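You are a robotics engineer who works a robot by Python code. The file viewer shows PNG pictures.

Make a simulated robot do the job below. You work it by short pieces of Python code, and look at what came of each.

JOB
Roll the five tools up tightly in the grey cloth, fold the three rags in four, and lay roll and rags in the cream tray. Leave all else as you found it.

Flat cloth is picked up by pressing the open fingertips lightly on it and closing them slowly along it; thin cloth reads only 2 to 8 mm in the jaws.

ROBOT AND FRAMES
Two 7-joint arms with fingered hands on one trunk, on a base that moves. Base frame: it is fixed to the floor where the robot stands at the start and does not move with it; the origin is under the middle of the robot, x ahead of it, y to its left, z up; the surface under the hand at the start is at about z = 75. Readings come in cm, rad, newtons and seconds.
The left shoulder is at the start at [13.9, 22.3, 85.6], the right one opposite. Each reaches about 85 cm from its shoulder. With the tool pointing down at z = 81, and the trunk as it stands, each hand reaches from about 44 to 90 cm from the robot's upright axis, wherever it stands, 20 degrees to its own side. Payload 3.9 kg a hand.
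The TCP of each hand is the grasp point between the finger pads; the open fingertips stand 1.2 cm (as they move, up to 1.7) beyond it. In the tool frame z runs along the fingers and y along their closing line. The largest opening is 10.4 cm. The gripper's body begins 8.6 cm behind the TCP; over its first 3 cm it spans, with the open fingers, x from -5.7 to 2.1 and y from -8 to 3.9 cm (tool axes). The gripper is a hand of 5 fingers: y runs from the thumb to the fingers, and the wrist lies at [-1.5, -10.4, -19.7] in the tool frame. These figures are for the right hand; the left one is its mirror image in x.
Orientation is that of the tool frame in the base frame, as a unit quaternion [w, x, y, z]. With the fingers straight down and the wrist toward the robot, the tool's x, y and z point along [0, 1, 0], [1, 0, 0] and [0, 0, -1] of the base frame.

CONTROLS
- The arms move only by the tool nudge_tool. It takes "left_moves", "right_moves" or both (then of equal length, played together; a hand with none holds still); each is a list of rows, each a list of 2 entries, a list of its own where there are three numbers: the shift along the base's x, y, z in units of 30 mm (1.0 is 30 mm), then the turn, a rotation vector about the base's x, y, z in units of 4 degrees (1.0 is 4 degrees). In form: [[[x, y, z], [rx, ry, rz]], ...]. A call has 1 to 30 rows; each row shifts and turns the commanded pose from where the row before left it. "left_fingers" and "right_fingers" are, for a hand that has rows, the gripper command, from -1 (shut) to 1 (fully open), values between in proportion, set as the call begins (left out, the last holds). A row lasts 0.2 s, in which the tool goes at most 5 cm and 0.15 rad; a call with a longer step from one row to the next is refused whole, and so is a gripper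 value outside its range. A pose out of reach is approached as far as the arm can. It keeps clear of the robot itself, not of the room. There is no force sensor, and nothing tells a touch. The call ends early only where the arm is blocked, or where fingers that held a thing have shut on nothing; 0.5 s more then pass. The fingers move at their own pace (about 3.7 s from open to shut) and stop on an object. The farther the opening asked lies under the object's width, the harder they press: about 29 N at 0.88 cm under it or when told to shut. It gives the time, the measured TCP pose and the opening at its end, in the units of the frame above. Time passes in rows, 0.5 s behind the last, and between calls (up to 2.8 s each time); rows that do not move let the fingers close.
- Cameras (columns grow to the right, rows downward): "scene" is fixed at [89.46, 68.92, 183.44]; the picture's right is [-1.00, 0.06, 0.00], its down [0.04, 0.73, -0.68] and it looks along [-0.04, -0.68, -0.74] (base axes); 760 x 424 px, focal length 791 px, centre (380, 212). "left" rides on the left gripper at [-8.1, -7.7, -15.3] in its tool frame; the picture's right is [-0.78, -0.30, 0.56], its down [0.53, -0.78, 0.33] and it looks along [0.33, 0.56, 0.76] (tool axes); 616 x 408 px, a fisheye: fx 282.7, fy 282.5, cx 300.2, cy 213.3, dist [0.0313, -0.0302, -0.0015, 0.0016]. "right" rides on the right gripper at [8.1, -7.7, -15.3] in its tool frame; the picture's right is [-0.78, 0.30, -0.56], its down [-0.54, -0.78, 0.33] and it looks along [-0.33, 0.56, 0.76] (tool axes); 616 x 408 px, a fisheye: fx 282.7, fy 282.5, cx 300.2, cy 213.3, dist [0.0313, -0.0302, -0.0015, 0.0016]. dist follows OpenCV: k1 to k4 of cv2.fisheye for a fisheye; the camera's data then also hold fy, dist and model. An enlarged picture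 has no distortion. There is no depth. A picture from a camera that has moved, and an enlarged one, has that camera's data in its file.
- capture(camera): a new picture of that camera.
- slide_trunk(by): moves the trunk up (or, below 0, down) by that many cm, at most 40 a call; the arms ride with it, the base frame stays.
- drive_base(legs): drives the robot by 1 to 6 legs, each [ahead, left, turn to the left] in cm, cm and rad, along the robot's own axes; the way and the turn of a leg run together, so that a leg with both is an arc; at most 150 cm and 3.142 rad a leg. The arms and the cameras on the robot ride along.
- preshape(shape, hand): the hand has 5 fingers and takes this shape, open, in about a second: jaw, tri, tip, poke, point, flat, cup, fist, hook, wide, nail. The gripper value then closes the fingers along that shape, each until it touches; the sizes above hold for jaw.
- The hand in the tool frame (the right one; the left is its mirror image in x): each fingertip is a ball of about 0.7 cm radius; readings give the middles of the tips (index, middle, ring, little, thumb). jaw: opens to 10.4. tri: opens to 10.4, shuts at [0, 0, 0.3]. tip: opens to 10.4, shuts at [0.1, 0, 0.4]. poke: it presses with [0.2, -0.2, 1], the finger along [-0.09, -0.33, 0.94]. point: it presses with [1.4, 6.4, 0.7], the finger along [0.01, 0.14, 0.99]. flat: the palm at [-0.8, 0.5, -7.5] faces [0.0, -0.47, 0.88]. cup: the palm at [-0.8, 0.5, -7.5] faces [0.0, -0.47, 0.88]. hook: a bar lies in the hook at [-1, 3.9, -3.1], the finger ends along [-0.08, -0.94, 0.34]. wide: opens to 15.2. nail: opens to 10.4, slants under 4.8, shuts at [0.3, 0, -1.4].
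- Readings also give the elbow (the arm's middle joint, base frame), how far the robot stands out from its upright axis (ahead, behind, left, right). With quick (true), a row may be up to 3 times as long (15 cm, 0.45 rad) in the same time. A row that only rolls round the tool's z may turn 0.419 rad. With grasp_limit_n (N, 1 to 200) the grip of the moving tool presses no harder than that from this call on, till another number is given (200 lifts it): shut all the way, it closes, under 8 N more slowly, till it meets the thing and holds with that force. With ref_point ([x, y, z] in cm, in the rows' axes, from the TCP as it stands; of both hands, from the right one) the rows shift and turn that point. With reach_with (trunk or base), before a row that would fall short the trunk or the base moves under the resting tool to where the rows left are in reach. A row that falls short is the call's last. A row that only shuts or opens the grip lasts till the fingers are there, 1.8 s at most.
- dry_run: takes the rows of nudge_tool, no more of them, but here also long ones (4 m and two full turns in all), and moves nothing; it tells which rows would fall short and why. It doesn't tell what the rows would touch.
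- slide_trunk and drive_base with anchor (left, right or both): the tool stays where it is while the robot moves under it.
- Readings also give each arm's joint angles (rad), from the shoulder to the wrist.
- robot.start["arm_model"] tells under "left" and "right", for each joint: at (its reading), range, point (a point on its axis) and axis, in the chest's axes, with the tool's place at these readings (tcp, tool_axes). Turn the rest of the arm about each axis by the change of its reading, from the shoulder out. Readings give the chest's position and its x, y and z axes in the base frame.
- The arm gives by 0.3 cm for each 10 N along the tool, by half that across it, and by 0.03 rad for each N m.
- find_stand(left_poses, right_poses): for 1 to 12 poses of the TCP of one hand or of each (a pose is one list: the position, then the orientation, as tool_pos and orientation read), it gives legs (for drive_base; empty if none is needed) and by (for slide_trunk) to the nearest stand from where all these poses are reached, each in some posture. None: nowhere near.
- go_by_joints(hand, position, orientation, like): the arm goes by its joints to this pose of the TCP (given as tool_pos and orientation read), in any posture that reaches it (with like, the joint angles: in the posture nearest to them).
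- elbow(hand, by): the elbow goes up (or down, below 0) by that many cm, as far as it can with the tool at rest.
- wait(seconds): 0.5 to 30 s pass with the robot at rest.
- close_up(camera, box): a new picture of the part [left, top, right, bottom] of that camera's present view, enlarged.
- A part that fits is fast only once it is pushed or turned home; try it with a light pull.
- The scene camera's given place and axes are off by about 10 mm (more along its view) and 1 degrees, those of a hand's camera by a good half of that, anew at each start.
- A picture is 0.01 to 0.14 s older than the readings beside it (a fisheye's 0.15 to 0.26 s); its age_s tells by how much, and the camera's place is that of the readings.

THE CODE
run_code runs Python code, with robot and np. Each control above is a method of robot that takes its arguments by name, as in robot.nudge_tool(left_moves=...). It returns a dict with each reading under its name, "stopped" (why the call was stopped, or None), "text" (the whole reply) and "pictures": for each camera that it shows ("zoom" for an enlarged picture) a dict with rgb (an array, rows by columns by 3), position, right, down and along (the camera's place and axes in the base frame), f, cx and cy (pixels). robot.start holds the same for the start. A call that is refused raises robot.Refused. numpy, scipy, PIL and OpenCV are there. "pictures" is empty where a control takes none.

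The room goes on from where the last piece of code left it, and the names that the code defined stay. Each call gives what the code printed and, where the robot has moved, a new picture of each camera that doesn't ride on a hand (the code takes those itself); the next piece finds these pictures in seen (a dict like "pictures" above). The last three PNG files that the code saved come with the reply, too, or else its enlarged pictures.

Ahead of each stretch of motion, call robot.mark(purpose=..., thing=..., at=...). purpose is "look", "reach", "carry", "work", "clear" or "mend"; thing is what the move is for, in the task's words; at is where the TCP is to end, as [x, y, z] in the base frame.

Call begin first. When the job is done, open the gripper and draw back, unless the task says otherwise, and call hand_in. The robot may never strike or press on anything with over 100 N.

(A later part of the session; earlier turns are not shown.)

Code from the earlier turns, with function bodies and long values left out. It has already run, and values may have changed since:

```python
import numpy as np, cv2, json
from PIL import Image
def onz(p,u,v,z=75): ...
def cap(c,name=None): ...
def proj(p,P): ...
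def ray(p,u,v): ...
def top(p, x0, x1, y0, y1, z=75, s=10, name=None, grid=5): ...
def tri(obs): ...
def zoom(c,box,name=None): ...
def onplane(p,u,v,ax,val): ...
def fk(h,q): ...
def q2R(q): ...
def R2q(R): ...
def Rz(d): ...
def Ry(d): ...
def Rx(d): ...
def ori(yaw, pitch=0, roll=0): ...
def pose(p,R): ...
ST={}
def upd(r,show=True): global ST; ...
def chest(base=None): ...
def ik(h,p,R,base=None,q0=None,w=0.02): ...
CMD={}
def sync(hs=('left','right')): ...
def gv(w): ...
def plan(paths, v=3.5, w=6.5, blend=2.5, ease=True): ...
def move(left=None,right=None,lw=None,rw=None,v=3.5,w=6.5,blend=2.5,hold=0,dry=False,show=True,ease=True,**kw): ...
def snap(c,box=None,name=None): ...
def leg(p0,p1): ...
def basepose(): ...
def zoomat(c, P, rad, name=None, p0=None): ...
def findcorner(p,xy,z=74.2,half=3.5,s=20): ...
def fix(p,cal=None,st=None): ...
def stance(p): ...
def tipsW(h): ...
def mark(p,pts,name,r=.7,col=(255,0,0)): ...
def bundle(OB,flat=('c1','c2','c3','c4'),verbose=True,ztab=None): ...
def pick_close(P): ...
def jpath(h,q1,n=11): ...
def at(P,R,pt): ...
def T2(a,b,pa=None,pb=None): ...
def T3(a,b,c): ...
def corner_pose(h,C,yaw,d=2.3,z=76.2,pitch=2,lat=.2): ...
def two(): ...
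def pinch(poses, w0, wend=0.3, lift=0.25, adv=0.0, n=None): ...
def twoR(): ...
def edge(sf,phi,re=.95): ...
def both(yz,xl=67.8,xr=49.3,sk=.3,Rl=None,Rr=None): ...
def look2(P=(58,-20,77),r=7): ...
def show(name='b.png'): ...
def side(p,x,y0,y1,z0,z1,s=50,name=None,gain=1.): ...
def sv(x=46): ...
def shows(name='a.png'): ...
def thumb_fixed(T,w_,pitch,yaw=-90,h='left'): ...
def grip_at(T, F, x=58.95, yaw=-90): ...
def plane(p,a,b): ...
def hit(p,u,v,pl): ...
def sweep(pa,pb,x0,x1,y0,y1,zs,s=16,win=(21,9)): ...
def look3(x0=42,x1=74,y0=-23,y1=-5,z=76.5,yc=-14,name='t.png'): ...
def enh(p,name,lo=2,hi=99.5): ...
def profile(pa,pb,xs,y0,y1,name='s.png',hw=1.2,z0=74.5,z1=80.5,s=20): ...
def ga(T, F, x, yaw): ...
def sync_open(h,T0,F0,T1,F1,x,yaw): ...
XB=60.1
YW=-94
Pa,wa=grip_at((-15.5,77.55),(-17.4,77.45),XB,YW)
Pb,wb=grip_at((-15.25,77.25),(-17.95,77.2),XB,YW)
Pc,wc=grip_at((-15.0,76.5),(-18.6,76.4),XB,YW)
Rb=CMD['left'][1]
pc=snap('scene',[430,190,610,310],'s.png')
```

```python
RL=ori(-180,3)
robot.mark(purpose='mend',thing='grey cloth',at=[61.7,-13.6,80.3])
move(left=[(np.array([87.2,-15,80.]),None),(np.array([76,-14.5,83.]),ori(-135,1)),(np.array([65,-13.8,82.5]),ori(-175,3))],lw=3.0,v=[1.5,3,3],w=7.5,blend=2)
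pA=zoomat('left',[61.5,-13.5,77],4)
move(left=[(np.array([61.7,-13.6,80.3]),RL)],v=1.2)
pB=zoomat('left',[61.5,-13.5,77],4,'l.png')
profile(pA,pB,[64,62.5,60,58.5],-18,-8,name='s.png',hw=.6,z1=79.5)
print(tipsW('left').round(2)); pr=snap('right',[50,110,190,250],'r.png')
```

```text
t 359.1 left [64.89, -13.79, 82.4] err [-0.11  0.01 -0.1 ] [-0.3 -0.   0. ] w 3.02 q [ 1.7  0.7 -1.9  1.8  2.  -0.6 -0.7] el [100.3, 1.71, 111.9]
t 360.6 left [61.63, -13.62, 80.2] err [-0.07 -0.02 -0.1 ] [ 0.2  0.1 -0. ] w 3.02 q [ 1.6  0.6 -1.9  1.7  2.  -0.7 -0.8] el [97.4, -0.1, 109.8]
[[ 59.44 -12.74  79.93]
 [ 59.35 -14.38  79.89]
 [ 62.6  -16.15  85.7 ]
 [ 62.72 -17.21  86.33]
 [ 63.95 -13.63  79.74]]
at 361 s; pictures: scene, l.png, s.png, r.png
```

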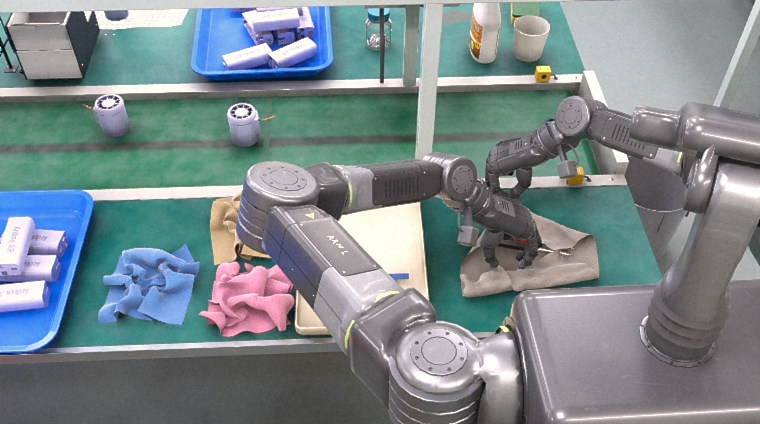

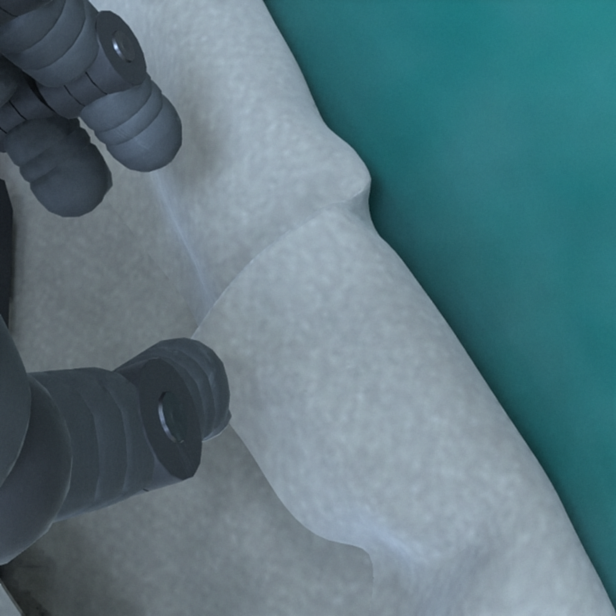

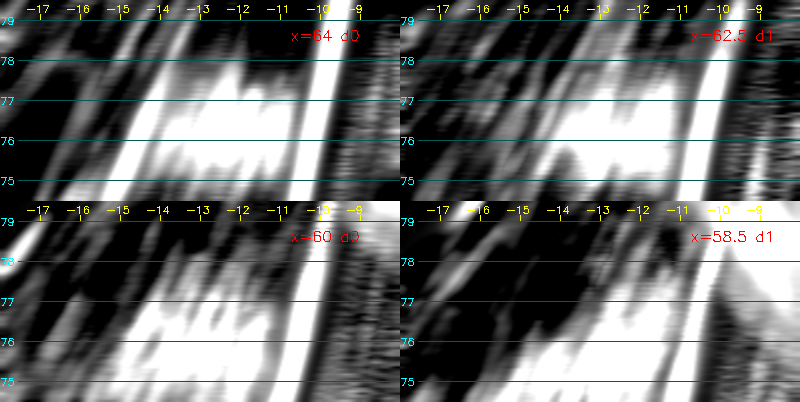

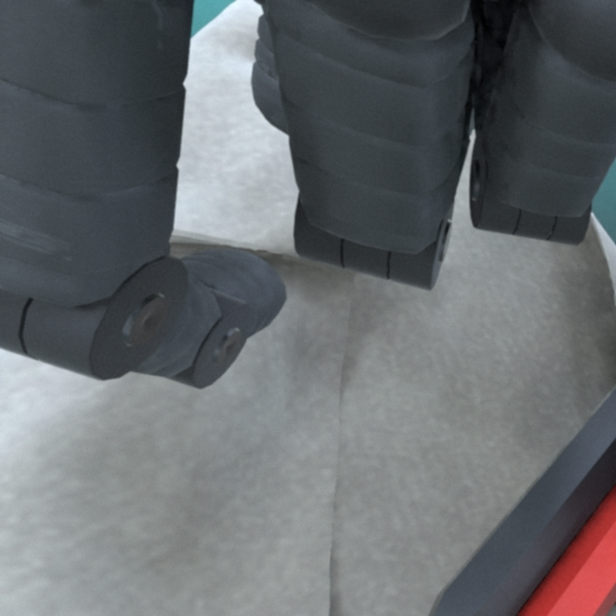

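```python
print(ST.keys() if hasattr(ST,'keys') else ST)
print(CMD)
look3()
```

```text
dict_keys(['stopped', 'time_s', 'left_tool_pos', 'left_orientation', 'left_grip_width', 'left_shape', 'left_fingertips', 'left_joint angles', 'left_elbow', 'right_tool_pos', 'right_orientation', 'right_grip_width', 'right_shape', 'right_fingertips', 'right_joint angles', 'right_elbow', 'trunk travel left (down, up)', 'robot x, y, heading', 'stands out', 'chest position', 'chest axes', 'arm_model', "left joints allow a turn about the tool's z of", "right joints allow a turn about the tool's z of", 'right hand out of reach, approached as far as the arm can'])
{'left': (array([ 61.7, -13.6,  80.3]), array([[ 0.  , -1.  , -0.05],
       [-1.  , -0.  , -0.  ],
       [ 0.  ,  0.05, -1.  ]])), 'right': (array([ 59.5, -29.7,  78.5]), array([[ 0.24,  0.97,  0.02],
       [ 0.97, -0.24, -0.  ],
       [ 0.  ,  0.02, -1.  ]]))}
at 361 s; pictures: l.png, r.png, t.png
```

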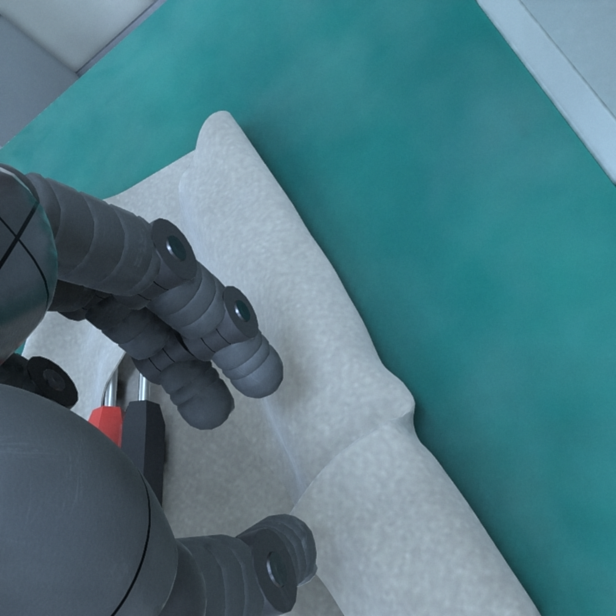

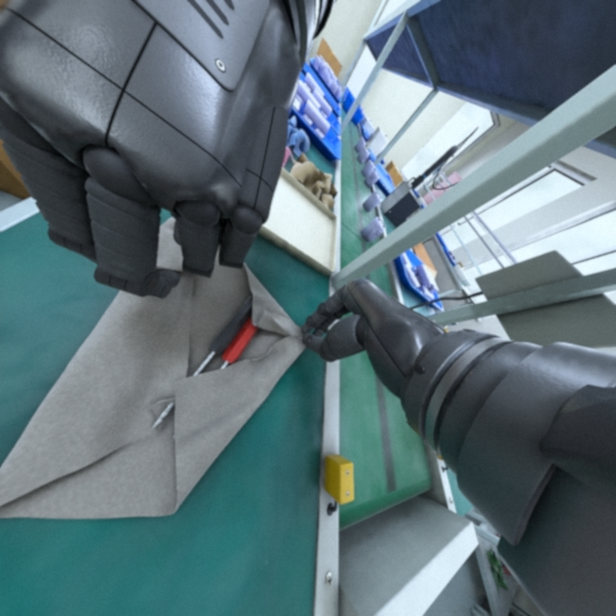

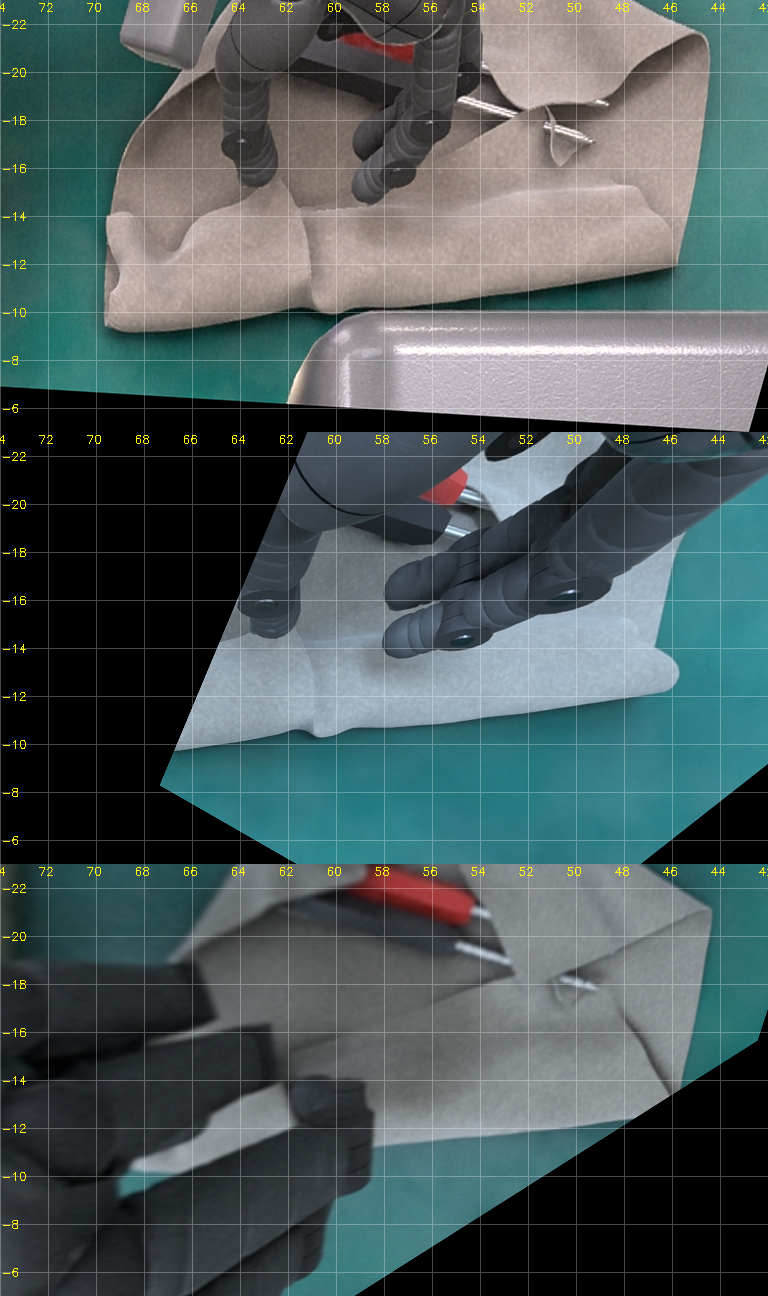

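```python
robot.mark(purpose='reach',thing='grey cloth',at=[61.7,-13.6,77.7])
move(left=[((61.7,-13.6,77.7),None)],v=1.2,hold=1)
print(tipsW('left').round(2))
pl=zoomat('left',[61.5,-13.6,77.5],4,'l0.png')
pinch({'left':0},3.0,wend=.25,lift=.2)
pl=zoomat('left',[61.5,-13.6,77.5],4,'l.png'); pc=snap('scene',[430,190,610,310],'s.png')
```

```text
t 361.7 left [61.59, -13.65, 77.64] err [-0.11 -0.05 -0.06] [ 0.1  0.2 -0. ] w 3.02 q [ 1.5  0.6 -1.9  1.6  2.  -0.6 -0.8] el [96.9, -0.3, 108.5]
[[ 59.4  -12.77  77.37]
 [ 59.31 -14.41  77.33]
 [ 62.56 -16.17  83.14]
 [ 62.69 -17.23  83.77]
 [ 63.91 -13.66  77.18]]
left [61.59, -13.65, 77.8] 0.06 [[-0.92, 0.66, 0.39], [0.95, 0.65, 0.37], [2.46, -0.61, -5.82], [3.57, -0.77, -6.38], [0.12, -0.81, 0.34]] None
at 365 s; pictures: scene, l0.png, l.png, s.png
```

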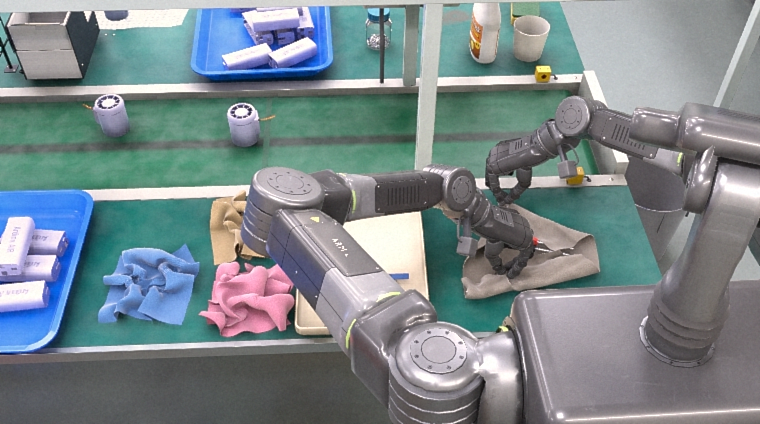

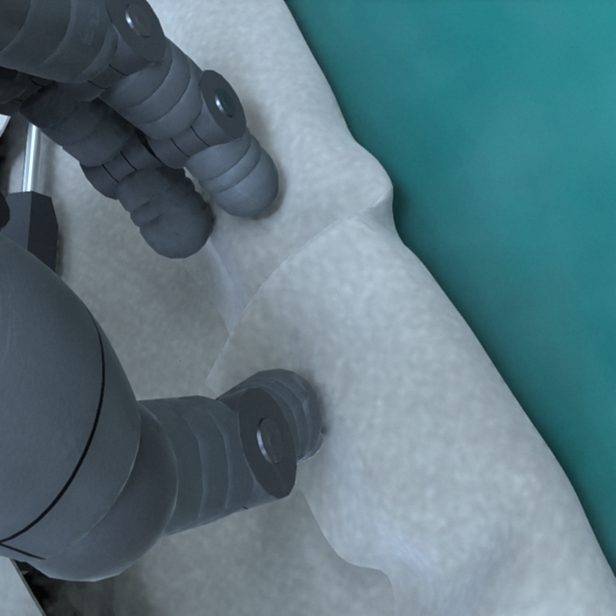

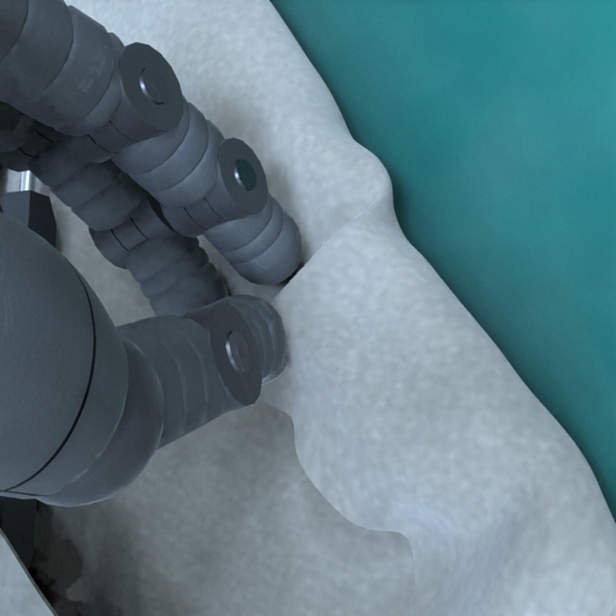

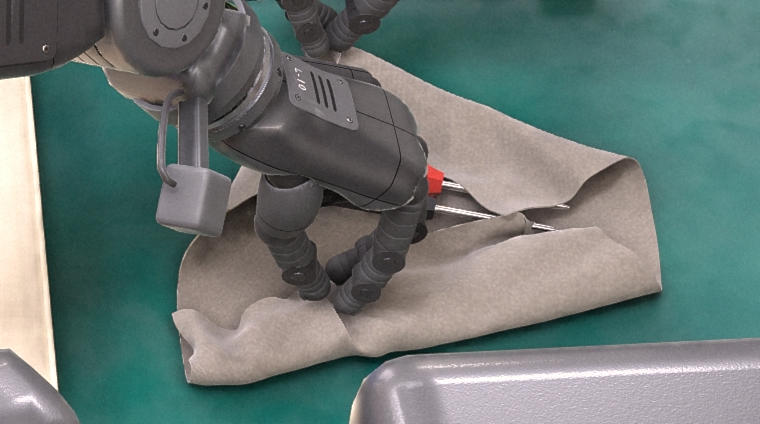

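```python
print(ST['time_s'],ST['left_tool_pos'],CMD['left'][0],ST['left_grip_width'])
robot.mark(purpose='work',thing='grey cloth',at=[61.4,-13.6,80.6])
move(left=[((61.4,-13.6,80.6),None)],v=1.0)
pl=zoomat('left',[60.5,-14.6,77.5],7,'l.png'); pc=snap('scene',[430,190,610,310],'s.png'); pr=zoomat('right',[59,-16,78],7,'r.png')
```

```text
364.7 [61.59, -13.65, 77.8] [ 61.7 -13.6  77.9] 0.06
t 365.9 left [61.32, -13.59, 80.49] err [-0.08  0.01 -0.11] [ 0.   0.1 -0. ] w 0.19 q [ 1.6  0.6 -1.9  1.7  2.  -0.6 -0.8] el [97.3, -0.2, 110.0]
at 366 s; pictures: scene, l.png, s.png, r.png
```

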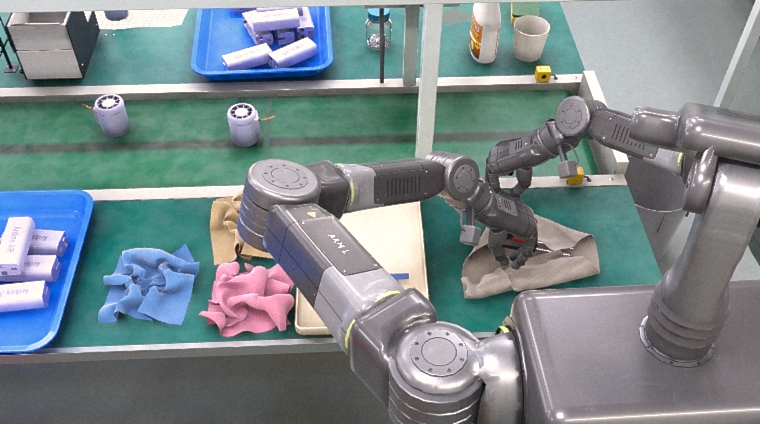

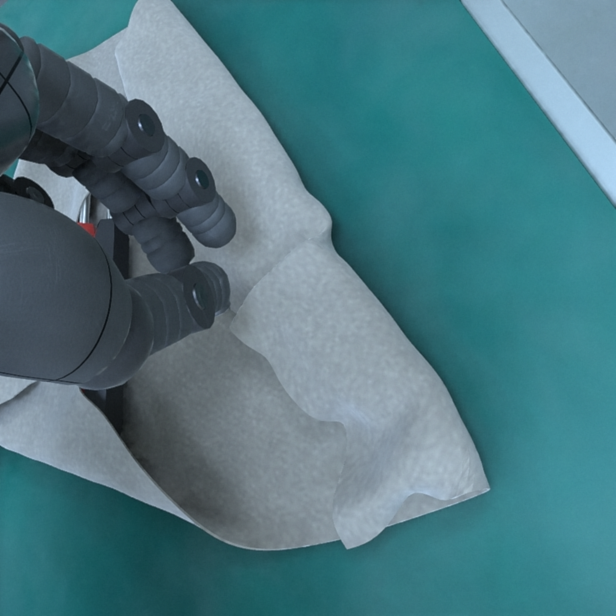

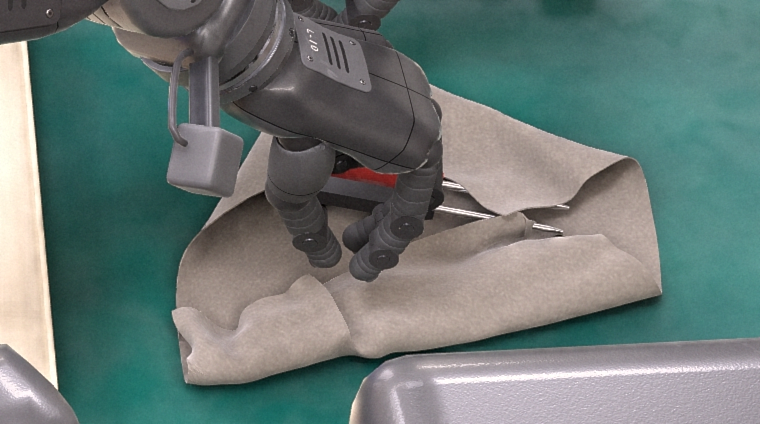

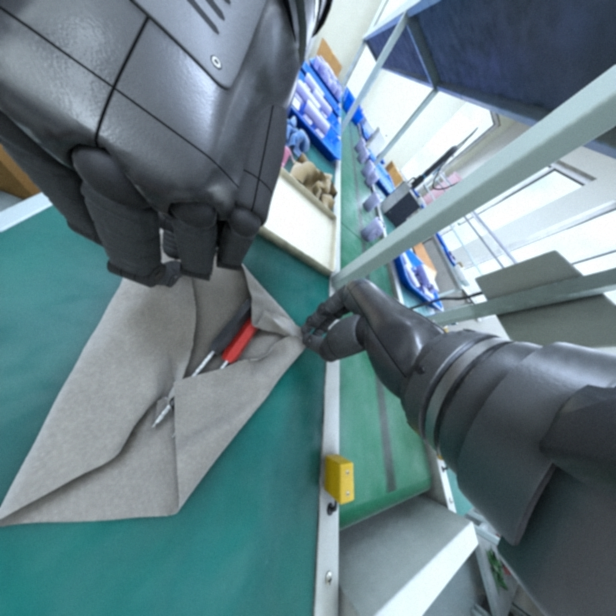

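```python
robot.mark(purpose='work',thing='grey cloth',at=[59.8,-25.8,85.0])
path=[((59.6,-28.6,81.5),None),((59.8,-25.8,85.0),None)]
move(right=path,dry=True)
move(right=path,v=1.0)
pl=zoomat('left',[59.5,-17,77.5],7,'l.png'); pc=snap('scene',[430,170,610,310],'s.png'); pr=zoomat('right',[57,-17,77],8,'r.png')
```

```text
dry 4 every row is in reach
right fingertips at the last pose, as now bent (base frame): [[59.9, -25.0, 84.7], [59.2, -26.7, 84.8], [58.7, -28.1, 91.5], [58.2, -29.3, 92.0], [58.7, -25.4, 84.8]]
t 368.3 right [59.76, -25.88, 85.04] err [-0.04 -0.08  0.04] [-0.1 -0.1  0.4] w 0.02 q [ 1.6  0.3 -1.8  1.2  2.  -0.8 -0.7] el [27.7, -3.6, 110.7]
at 368 s; pictures: scene, l.png, s.png, r.png
```

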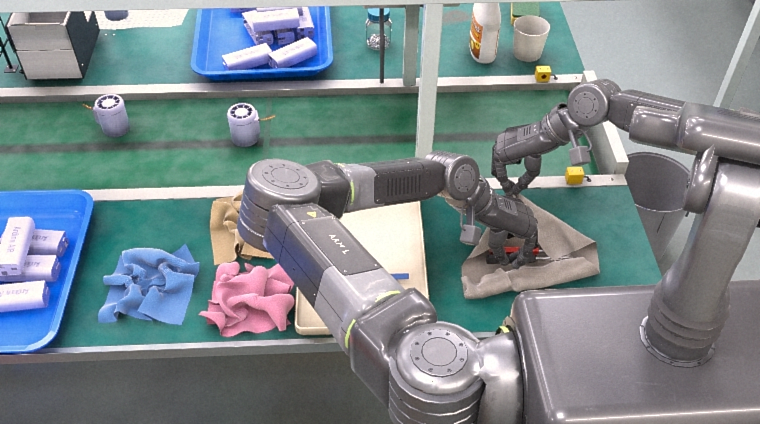

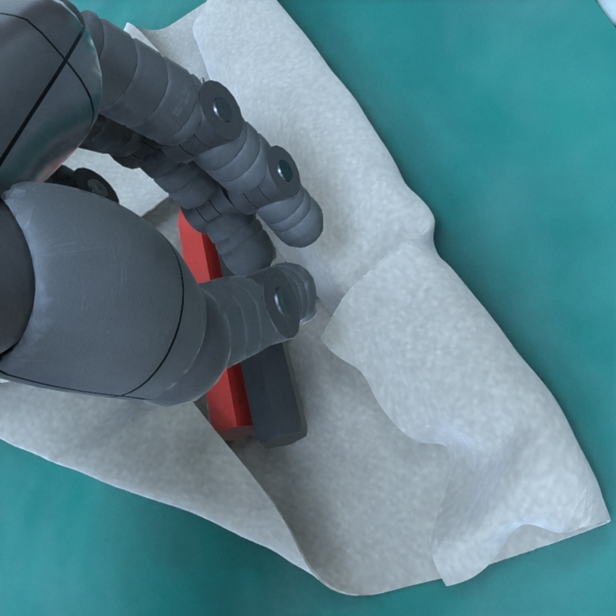

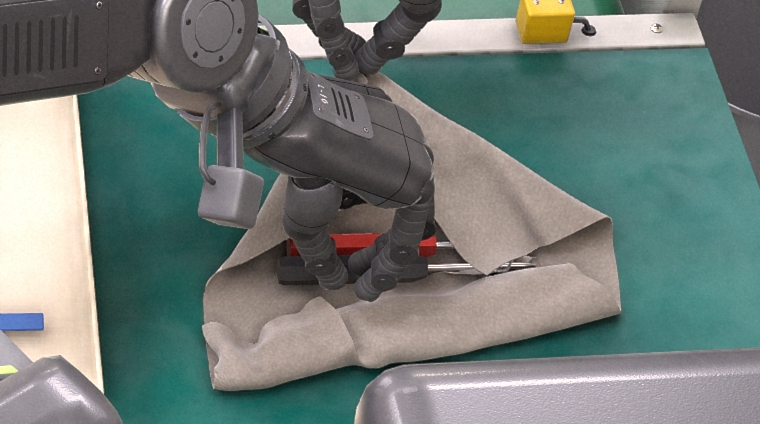

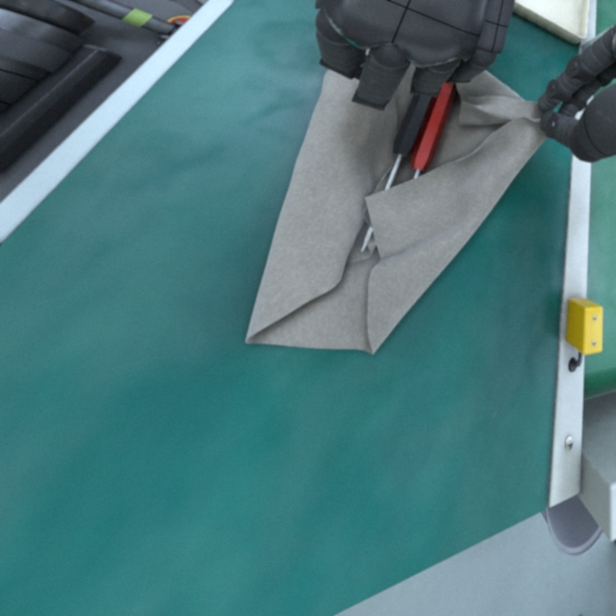

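```python
pr=zoomat('right',[57,-16,76.5],11,'r.png')
Image.fromarray(np.vstack([top(fix(q),42,72,-25,-7,76.3,24,None,grid=2) for q in(pc,pl,pr)])).save('t.png')
```

```text
at 368 s; pictures: r.png, t.png
```

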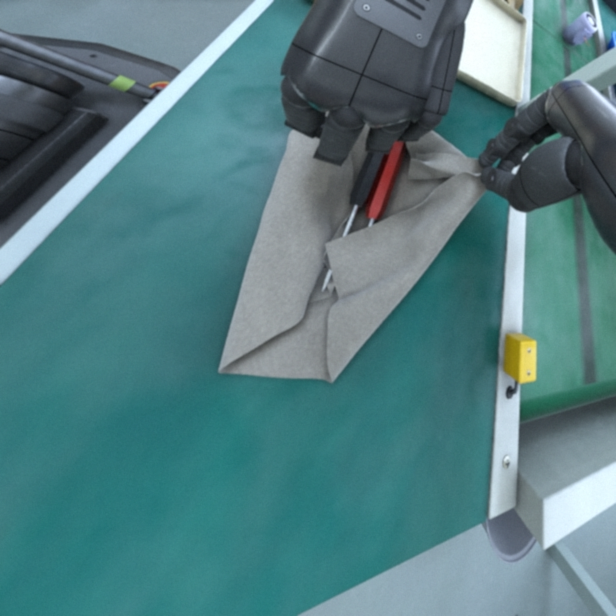

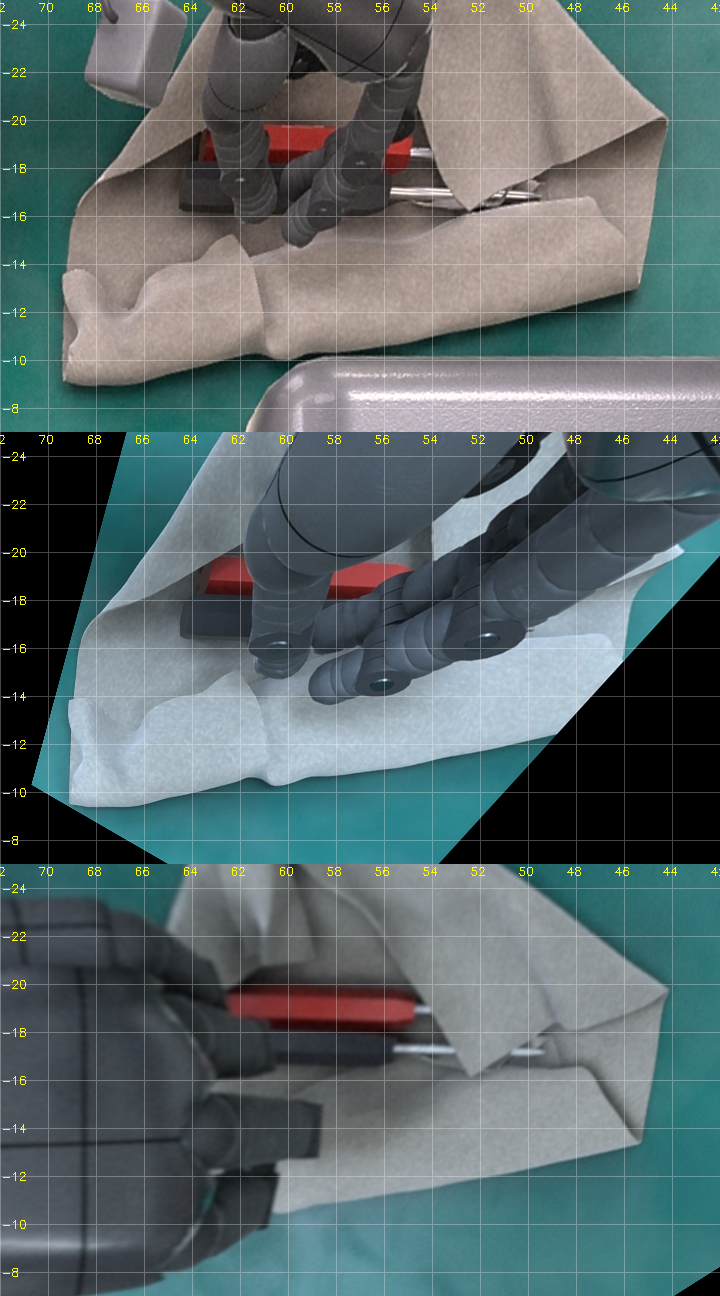

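```python
RL=ori(-170,3.5,18)
tl=np.array([[-.88,2.85,.39],[.9,2.85,.4],[0,-2.9,.34]])
P=np.array([60.3,-12.2,79.2]); print((P+tl@RL.T).round(2))
robot.mark(purpose='work',thing='grey cloth',at=[60,-23.2,86.3])
move(left=[(P,RL)],right=[((60,-23.2,86.3),None)],dry=True)
move(left=[(P,RL)],right=[((60,-23.2,86.3),None)],lw=4.2,v=.8,w=4,hold=1)
print(tipsW('left').round(2))
pl=zoomat('left',[59.5,-15,77],7,'l.png'); pc=snap('scene',[430,170,610,310]); pr=zoomat('right',[57,-16,77],8,'r.png')
Image.fromarray(np.vstack([top(fix(q),42,72,-25,-7,76.5,24,None,grid=2) for q in(pc,pl,pr)])).save('t.png')
```

```text
[[ 57.34 -11.94  78.72]
 [ 57.64 -13.61  79.26]
 [ 63.16 -11.86  78.71]]
dry 5 every row is in reach
left fingertips at the last pose, as now bent (base frame): [[59.3, -11.6, 78.5], [59.6, -13.3, 79.0], [61.3, -12.6, 85.0], [61.7, -13.5, 86.0], [61.1, -12.2, 78.8]]
right fingertips at the last pose, as now bent (base frame): [[60.1, -22.4, 86.0], [59.4, -24.1, 86.1], [58.9, -25.5, 92.8], [58.4, -26.7, 93.3], [58.9, -22.8, 86.1]]
t 370.1 left [60.24, -12.25, 79.14] err [-0.06 -0.05 -0.06] [-0.   0.2 -0. ] w 4.15 q [ 1.6  0.6 -2.   2.   0.8 -0.5  0.3] el [98.3, 0.5, 109.4]
t 370.1 right [59.95, -23.3, 86.37] err [-0.05 -0.1   0.07] [-0.1 -0.1  0.4] w 0.02 q [ 1.7  0.4 -1.8  1.3  2.  -0.7 -0.6] el [26.2, -3.2, 112.7]
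[[ 57.24 -11.97  78.67]
 [ 57.66 -13.6   79.15]
 [ 61.29 -12.66  85.06]
 [ 61.75 -13.53  86.07]
 [ 63.12 -12.05  78.68]]
at 370 s; pictures: scene, l.png, r.png, t.png
```

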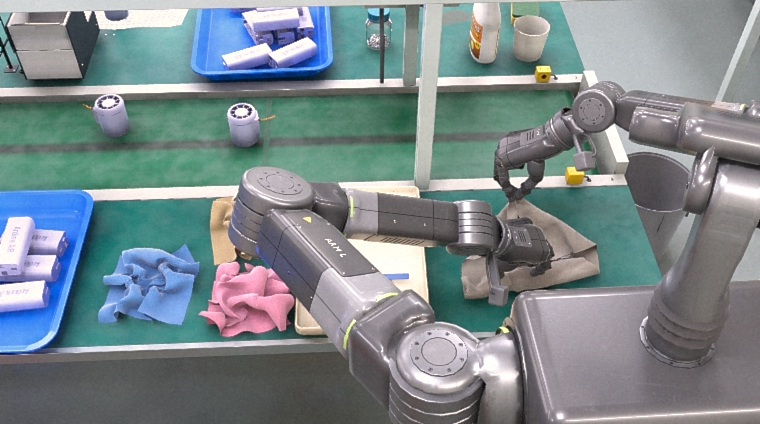

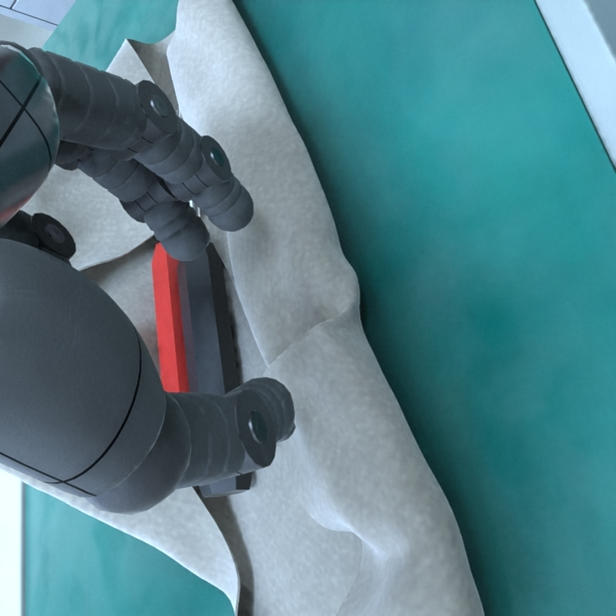

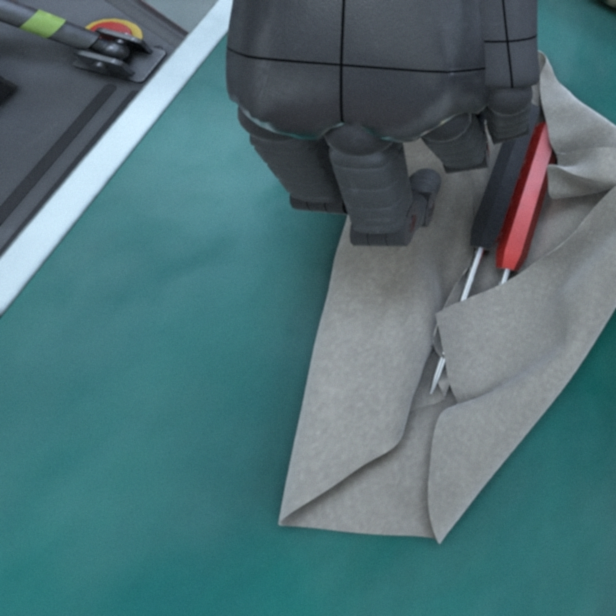

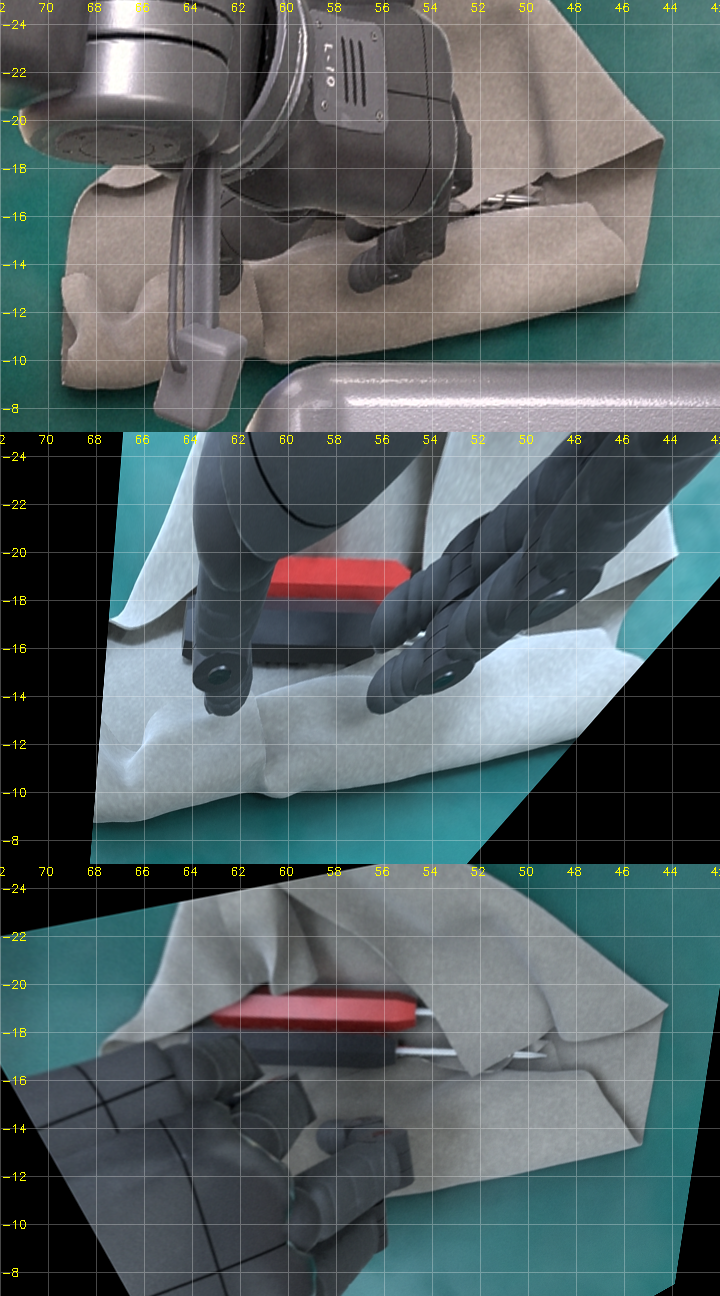

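```python
robot.mark(purpose='work',thing='grey cloth',at=[60.1,-15.8,77.85])
move(left=[((60.2,-12.5,77.7),None),((60.1,-15.8,77.85),None)],v=.7,blend=.3)
print(tipsW('left').round(2))
pl=zoomat('left',[59.5,-15,77],7,'l.png'); pc=snap('scene',[430,170,610,310]); pr=zoomat('right',[57,-16,77],8,'r.png')
Image.fromarray(np.vstack([top(fix(q),42,72,-25,-7,76.5,24,None,grid=2) for q in(pc,pl,pr)])).save('t.png')
```

```text
t 372.6 left [60.0, -15.84, 77.75] err [-0.1  -0.04 -0.1 ] [-0.3  0.3 -0.2] w 4.31 q [ 1.6  0.6 -2.   1.8  0.9 -0.4  0.2] el [96.6, -0.6, 109.7]
[[ 57.   -15.55  77.28]
 [ 57.42 -17.18  77.77]
 [ 61.05 -16.23  83.67]
 [ 61.51 -17.1   84.68]
 [ 62.85 -15.54  77.3 ]]
at 373 s; pictures: scene, l.png, r.png, t.png
```

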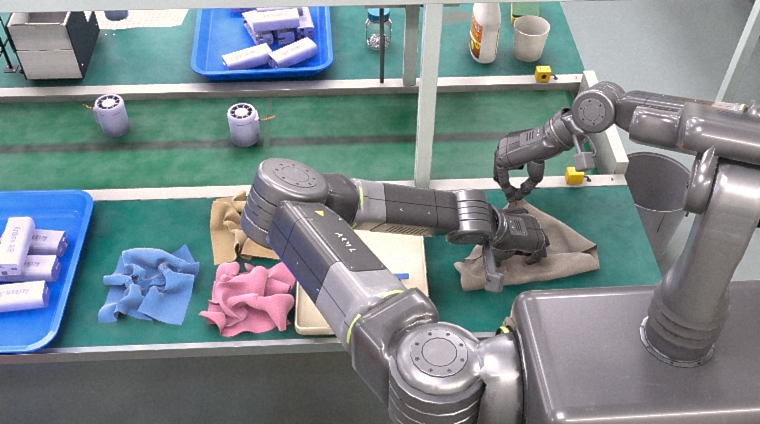

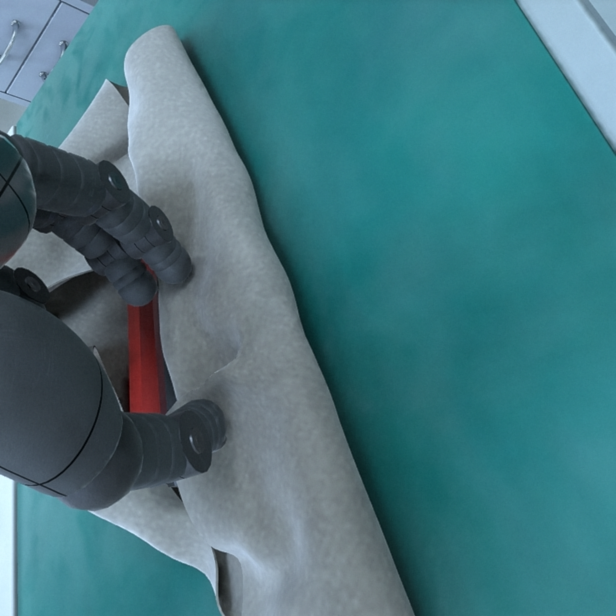

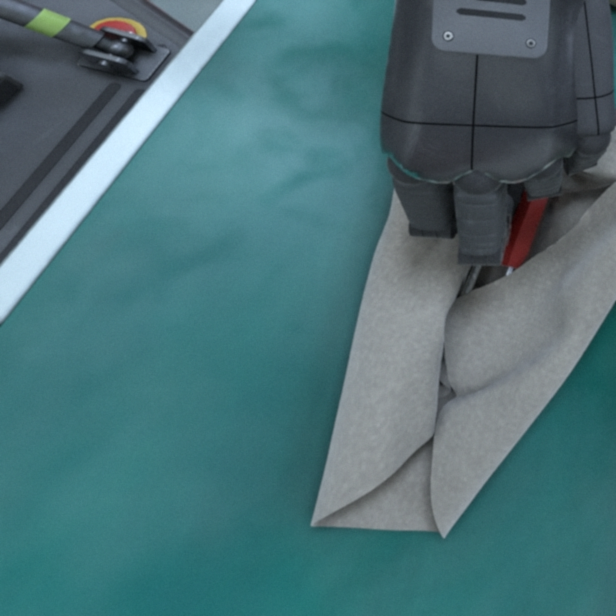

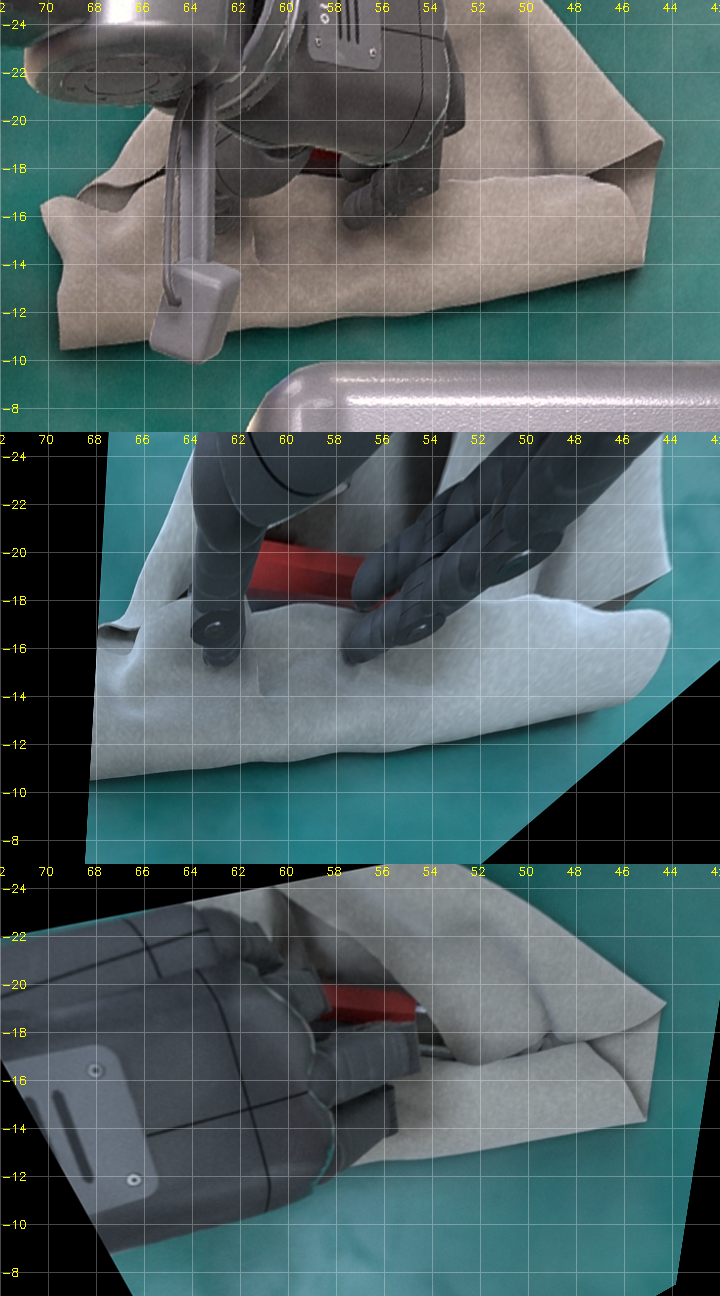

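```python
robot.mark(purpose='work',thing='grey cloth',at=[59.5,-30.7,76.6])
move(right=[((59.7,-28.3,81.8),None),((59.5,-30.7,76.6),None)],v=1.8)
robot.mark(purpose='work',thing='grey cloth',at=[60.0,-17.4,78.0])
move(left=[((60.0,-17.4,78.0),None)],v=.6)
print(tipsW('left').round(2))
pl=zoomat('left',[59.5,-17,77],7,'l.png'); pc=snap('scene',[430,170,610,310]); pr=zoomat('right',[57,-21,76],10,'r.png')
Image.fromarray(np.vstack([top(fix(q),42,72,-33,-9,76,18,None,grid=2) for q in(pc,pl,pr)])).save('t.png')
```

```text
t 374.7 right [59.51, -30.76, 76.64] err [ 0.01 -0.06  0.04] [ 0.1 -0.3  0.4] w 0.02 q [ 1.4  0.1 -1.6  0.6  2.1 -0.9 -1.1] el [34.8, -3.6, 104.1]
t 376.0 left [59.93, -17.39, 77.97] err [-0.07  0.01 -0.03] [-0.3  0.1 -0.2] w 4.07 q [ 1.6  0.5 -2.1  1.8  1.  -0.4  0.1] el [95.5, -1.2, 111.1]
[[ 56.93 -17.1   77.49]
 [ 57.35 -18.73  77.98]
 [ 60.96 -17.78  83.89]
 [ 61.42 -18.65  84.91]
 [ 62.86 -17.16  77.52]]
at 376 s; pictures: scene, l.png, r.png, t.png
```

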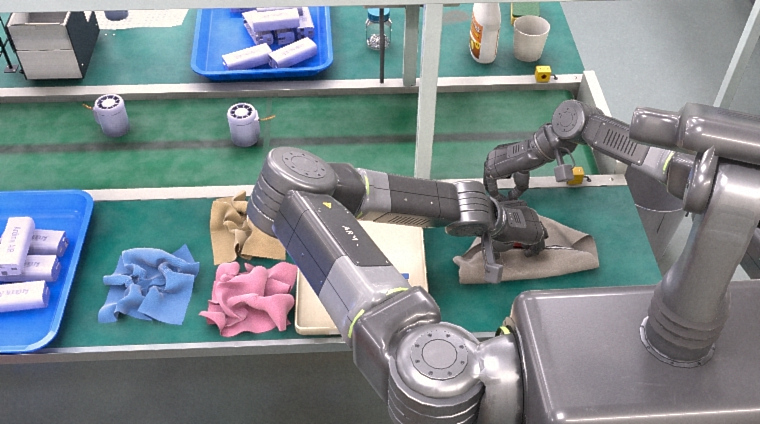

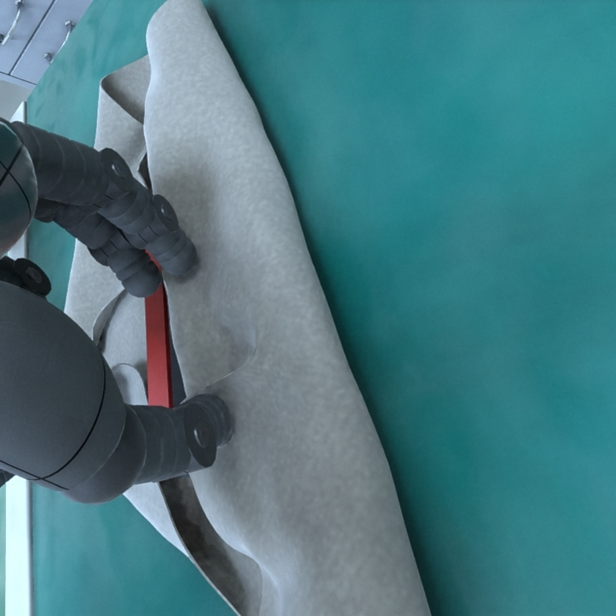

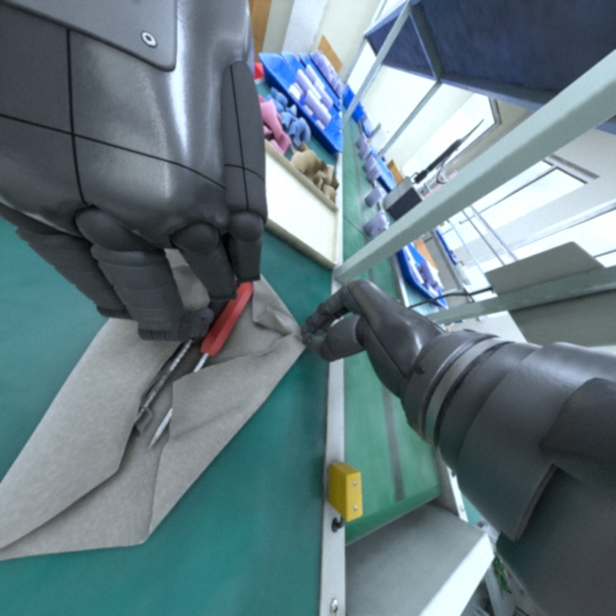

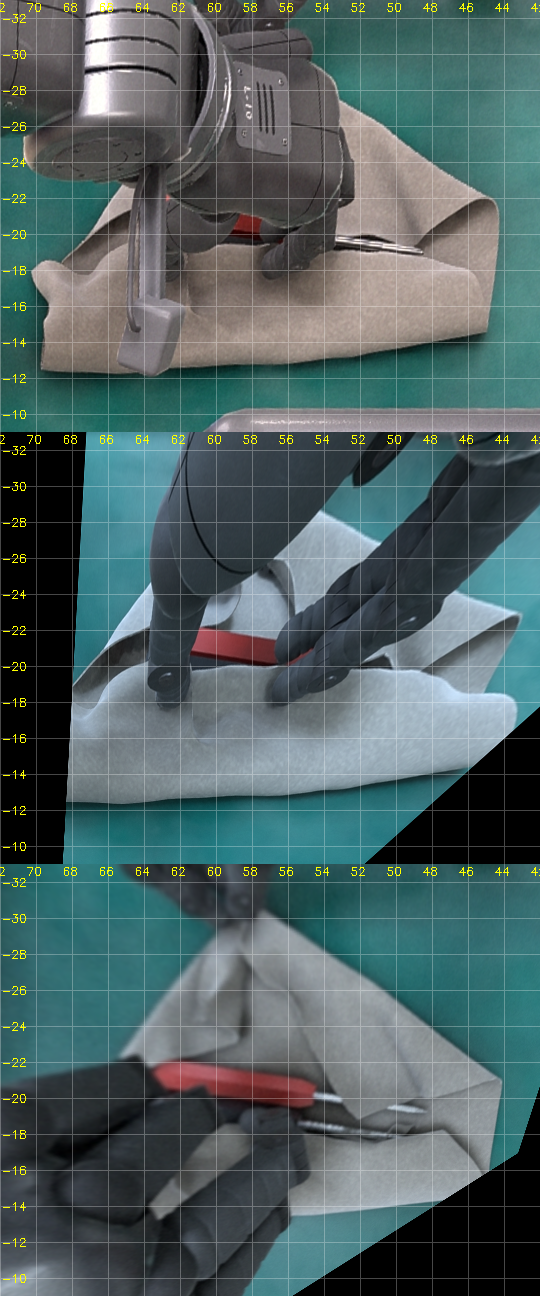

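```python
robot.mark(purpose='clear',thing='grey cloth',at=[51,-23,84])
move(left=[((60.0,-17.4,79.3),None)],right=[((59.5,-30.7,76.9),None)],rw=2.6,v=.5,hold=2,show=False)
L=[((61.5,-17.8,82),None),((66,-22,84),ori(-130,0,0))]
Rr=[((59,-30.4,80),None),((50,-24,84),ori(-50,0,0))]
move(left=L,right=Rr,dry=True)
move(left=L,right=Rr,lw=3,rw=3,v=2.5)
pl=zoomat('left',[59.5,-21,76],11,'l.png'); pc=snap('scene',[430,170,610,310]); pr=zoomat('right',[57,-21,76],11,'r.png')
Image.fromarray(np.vstack([top(fix(q),42,72,-33,-9,76,18,None,grid=2) for q in(pc,pl,pr)])).save('t.png')
```

```text
dry 9 every row is in reach
left fingertips at the last pose, as now bent (base frame): [[63.5, -23.6, 83.5], [64.8, -24.7, 83.5], [68.2, -23.1, 89.4], [69.2, -23.7, 90.1], [67.9, -19.7, 83.5]]
right fingertips at the last pose, as now bent (base frame): [[52.0, -25.0, 83.7], [50.6, -26.1, 83.7], [47.7, -25.1, 89.6], [46.7, -25.8, 90.3], [48.7, -22.4, 83.8]]
t 380.7 left [65.97, -21.99, 83.87] err [-0.03  0.01 -0.13] [-0.3 -0.   0. ] w 3.04 q [ 1.8  0.6 -2.   1.7  1.2 -0.6  0.6] el [98.0, 0.2, 114.3]
t 380.7 right [50.06, -24.09, 84.05] err [ 0.06 -0.09  0.05] [-0.1 -0.   0.2] w 2.92 q [ 1.9  0.5 -2.2  1.6  1.4 -0.5  0.6] el [20.6, -0.4, 117.5]
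at 381 s; pictures: scene, l.png, r.png, t.png
```

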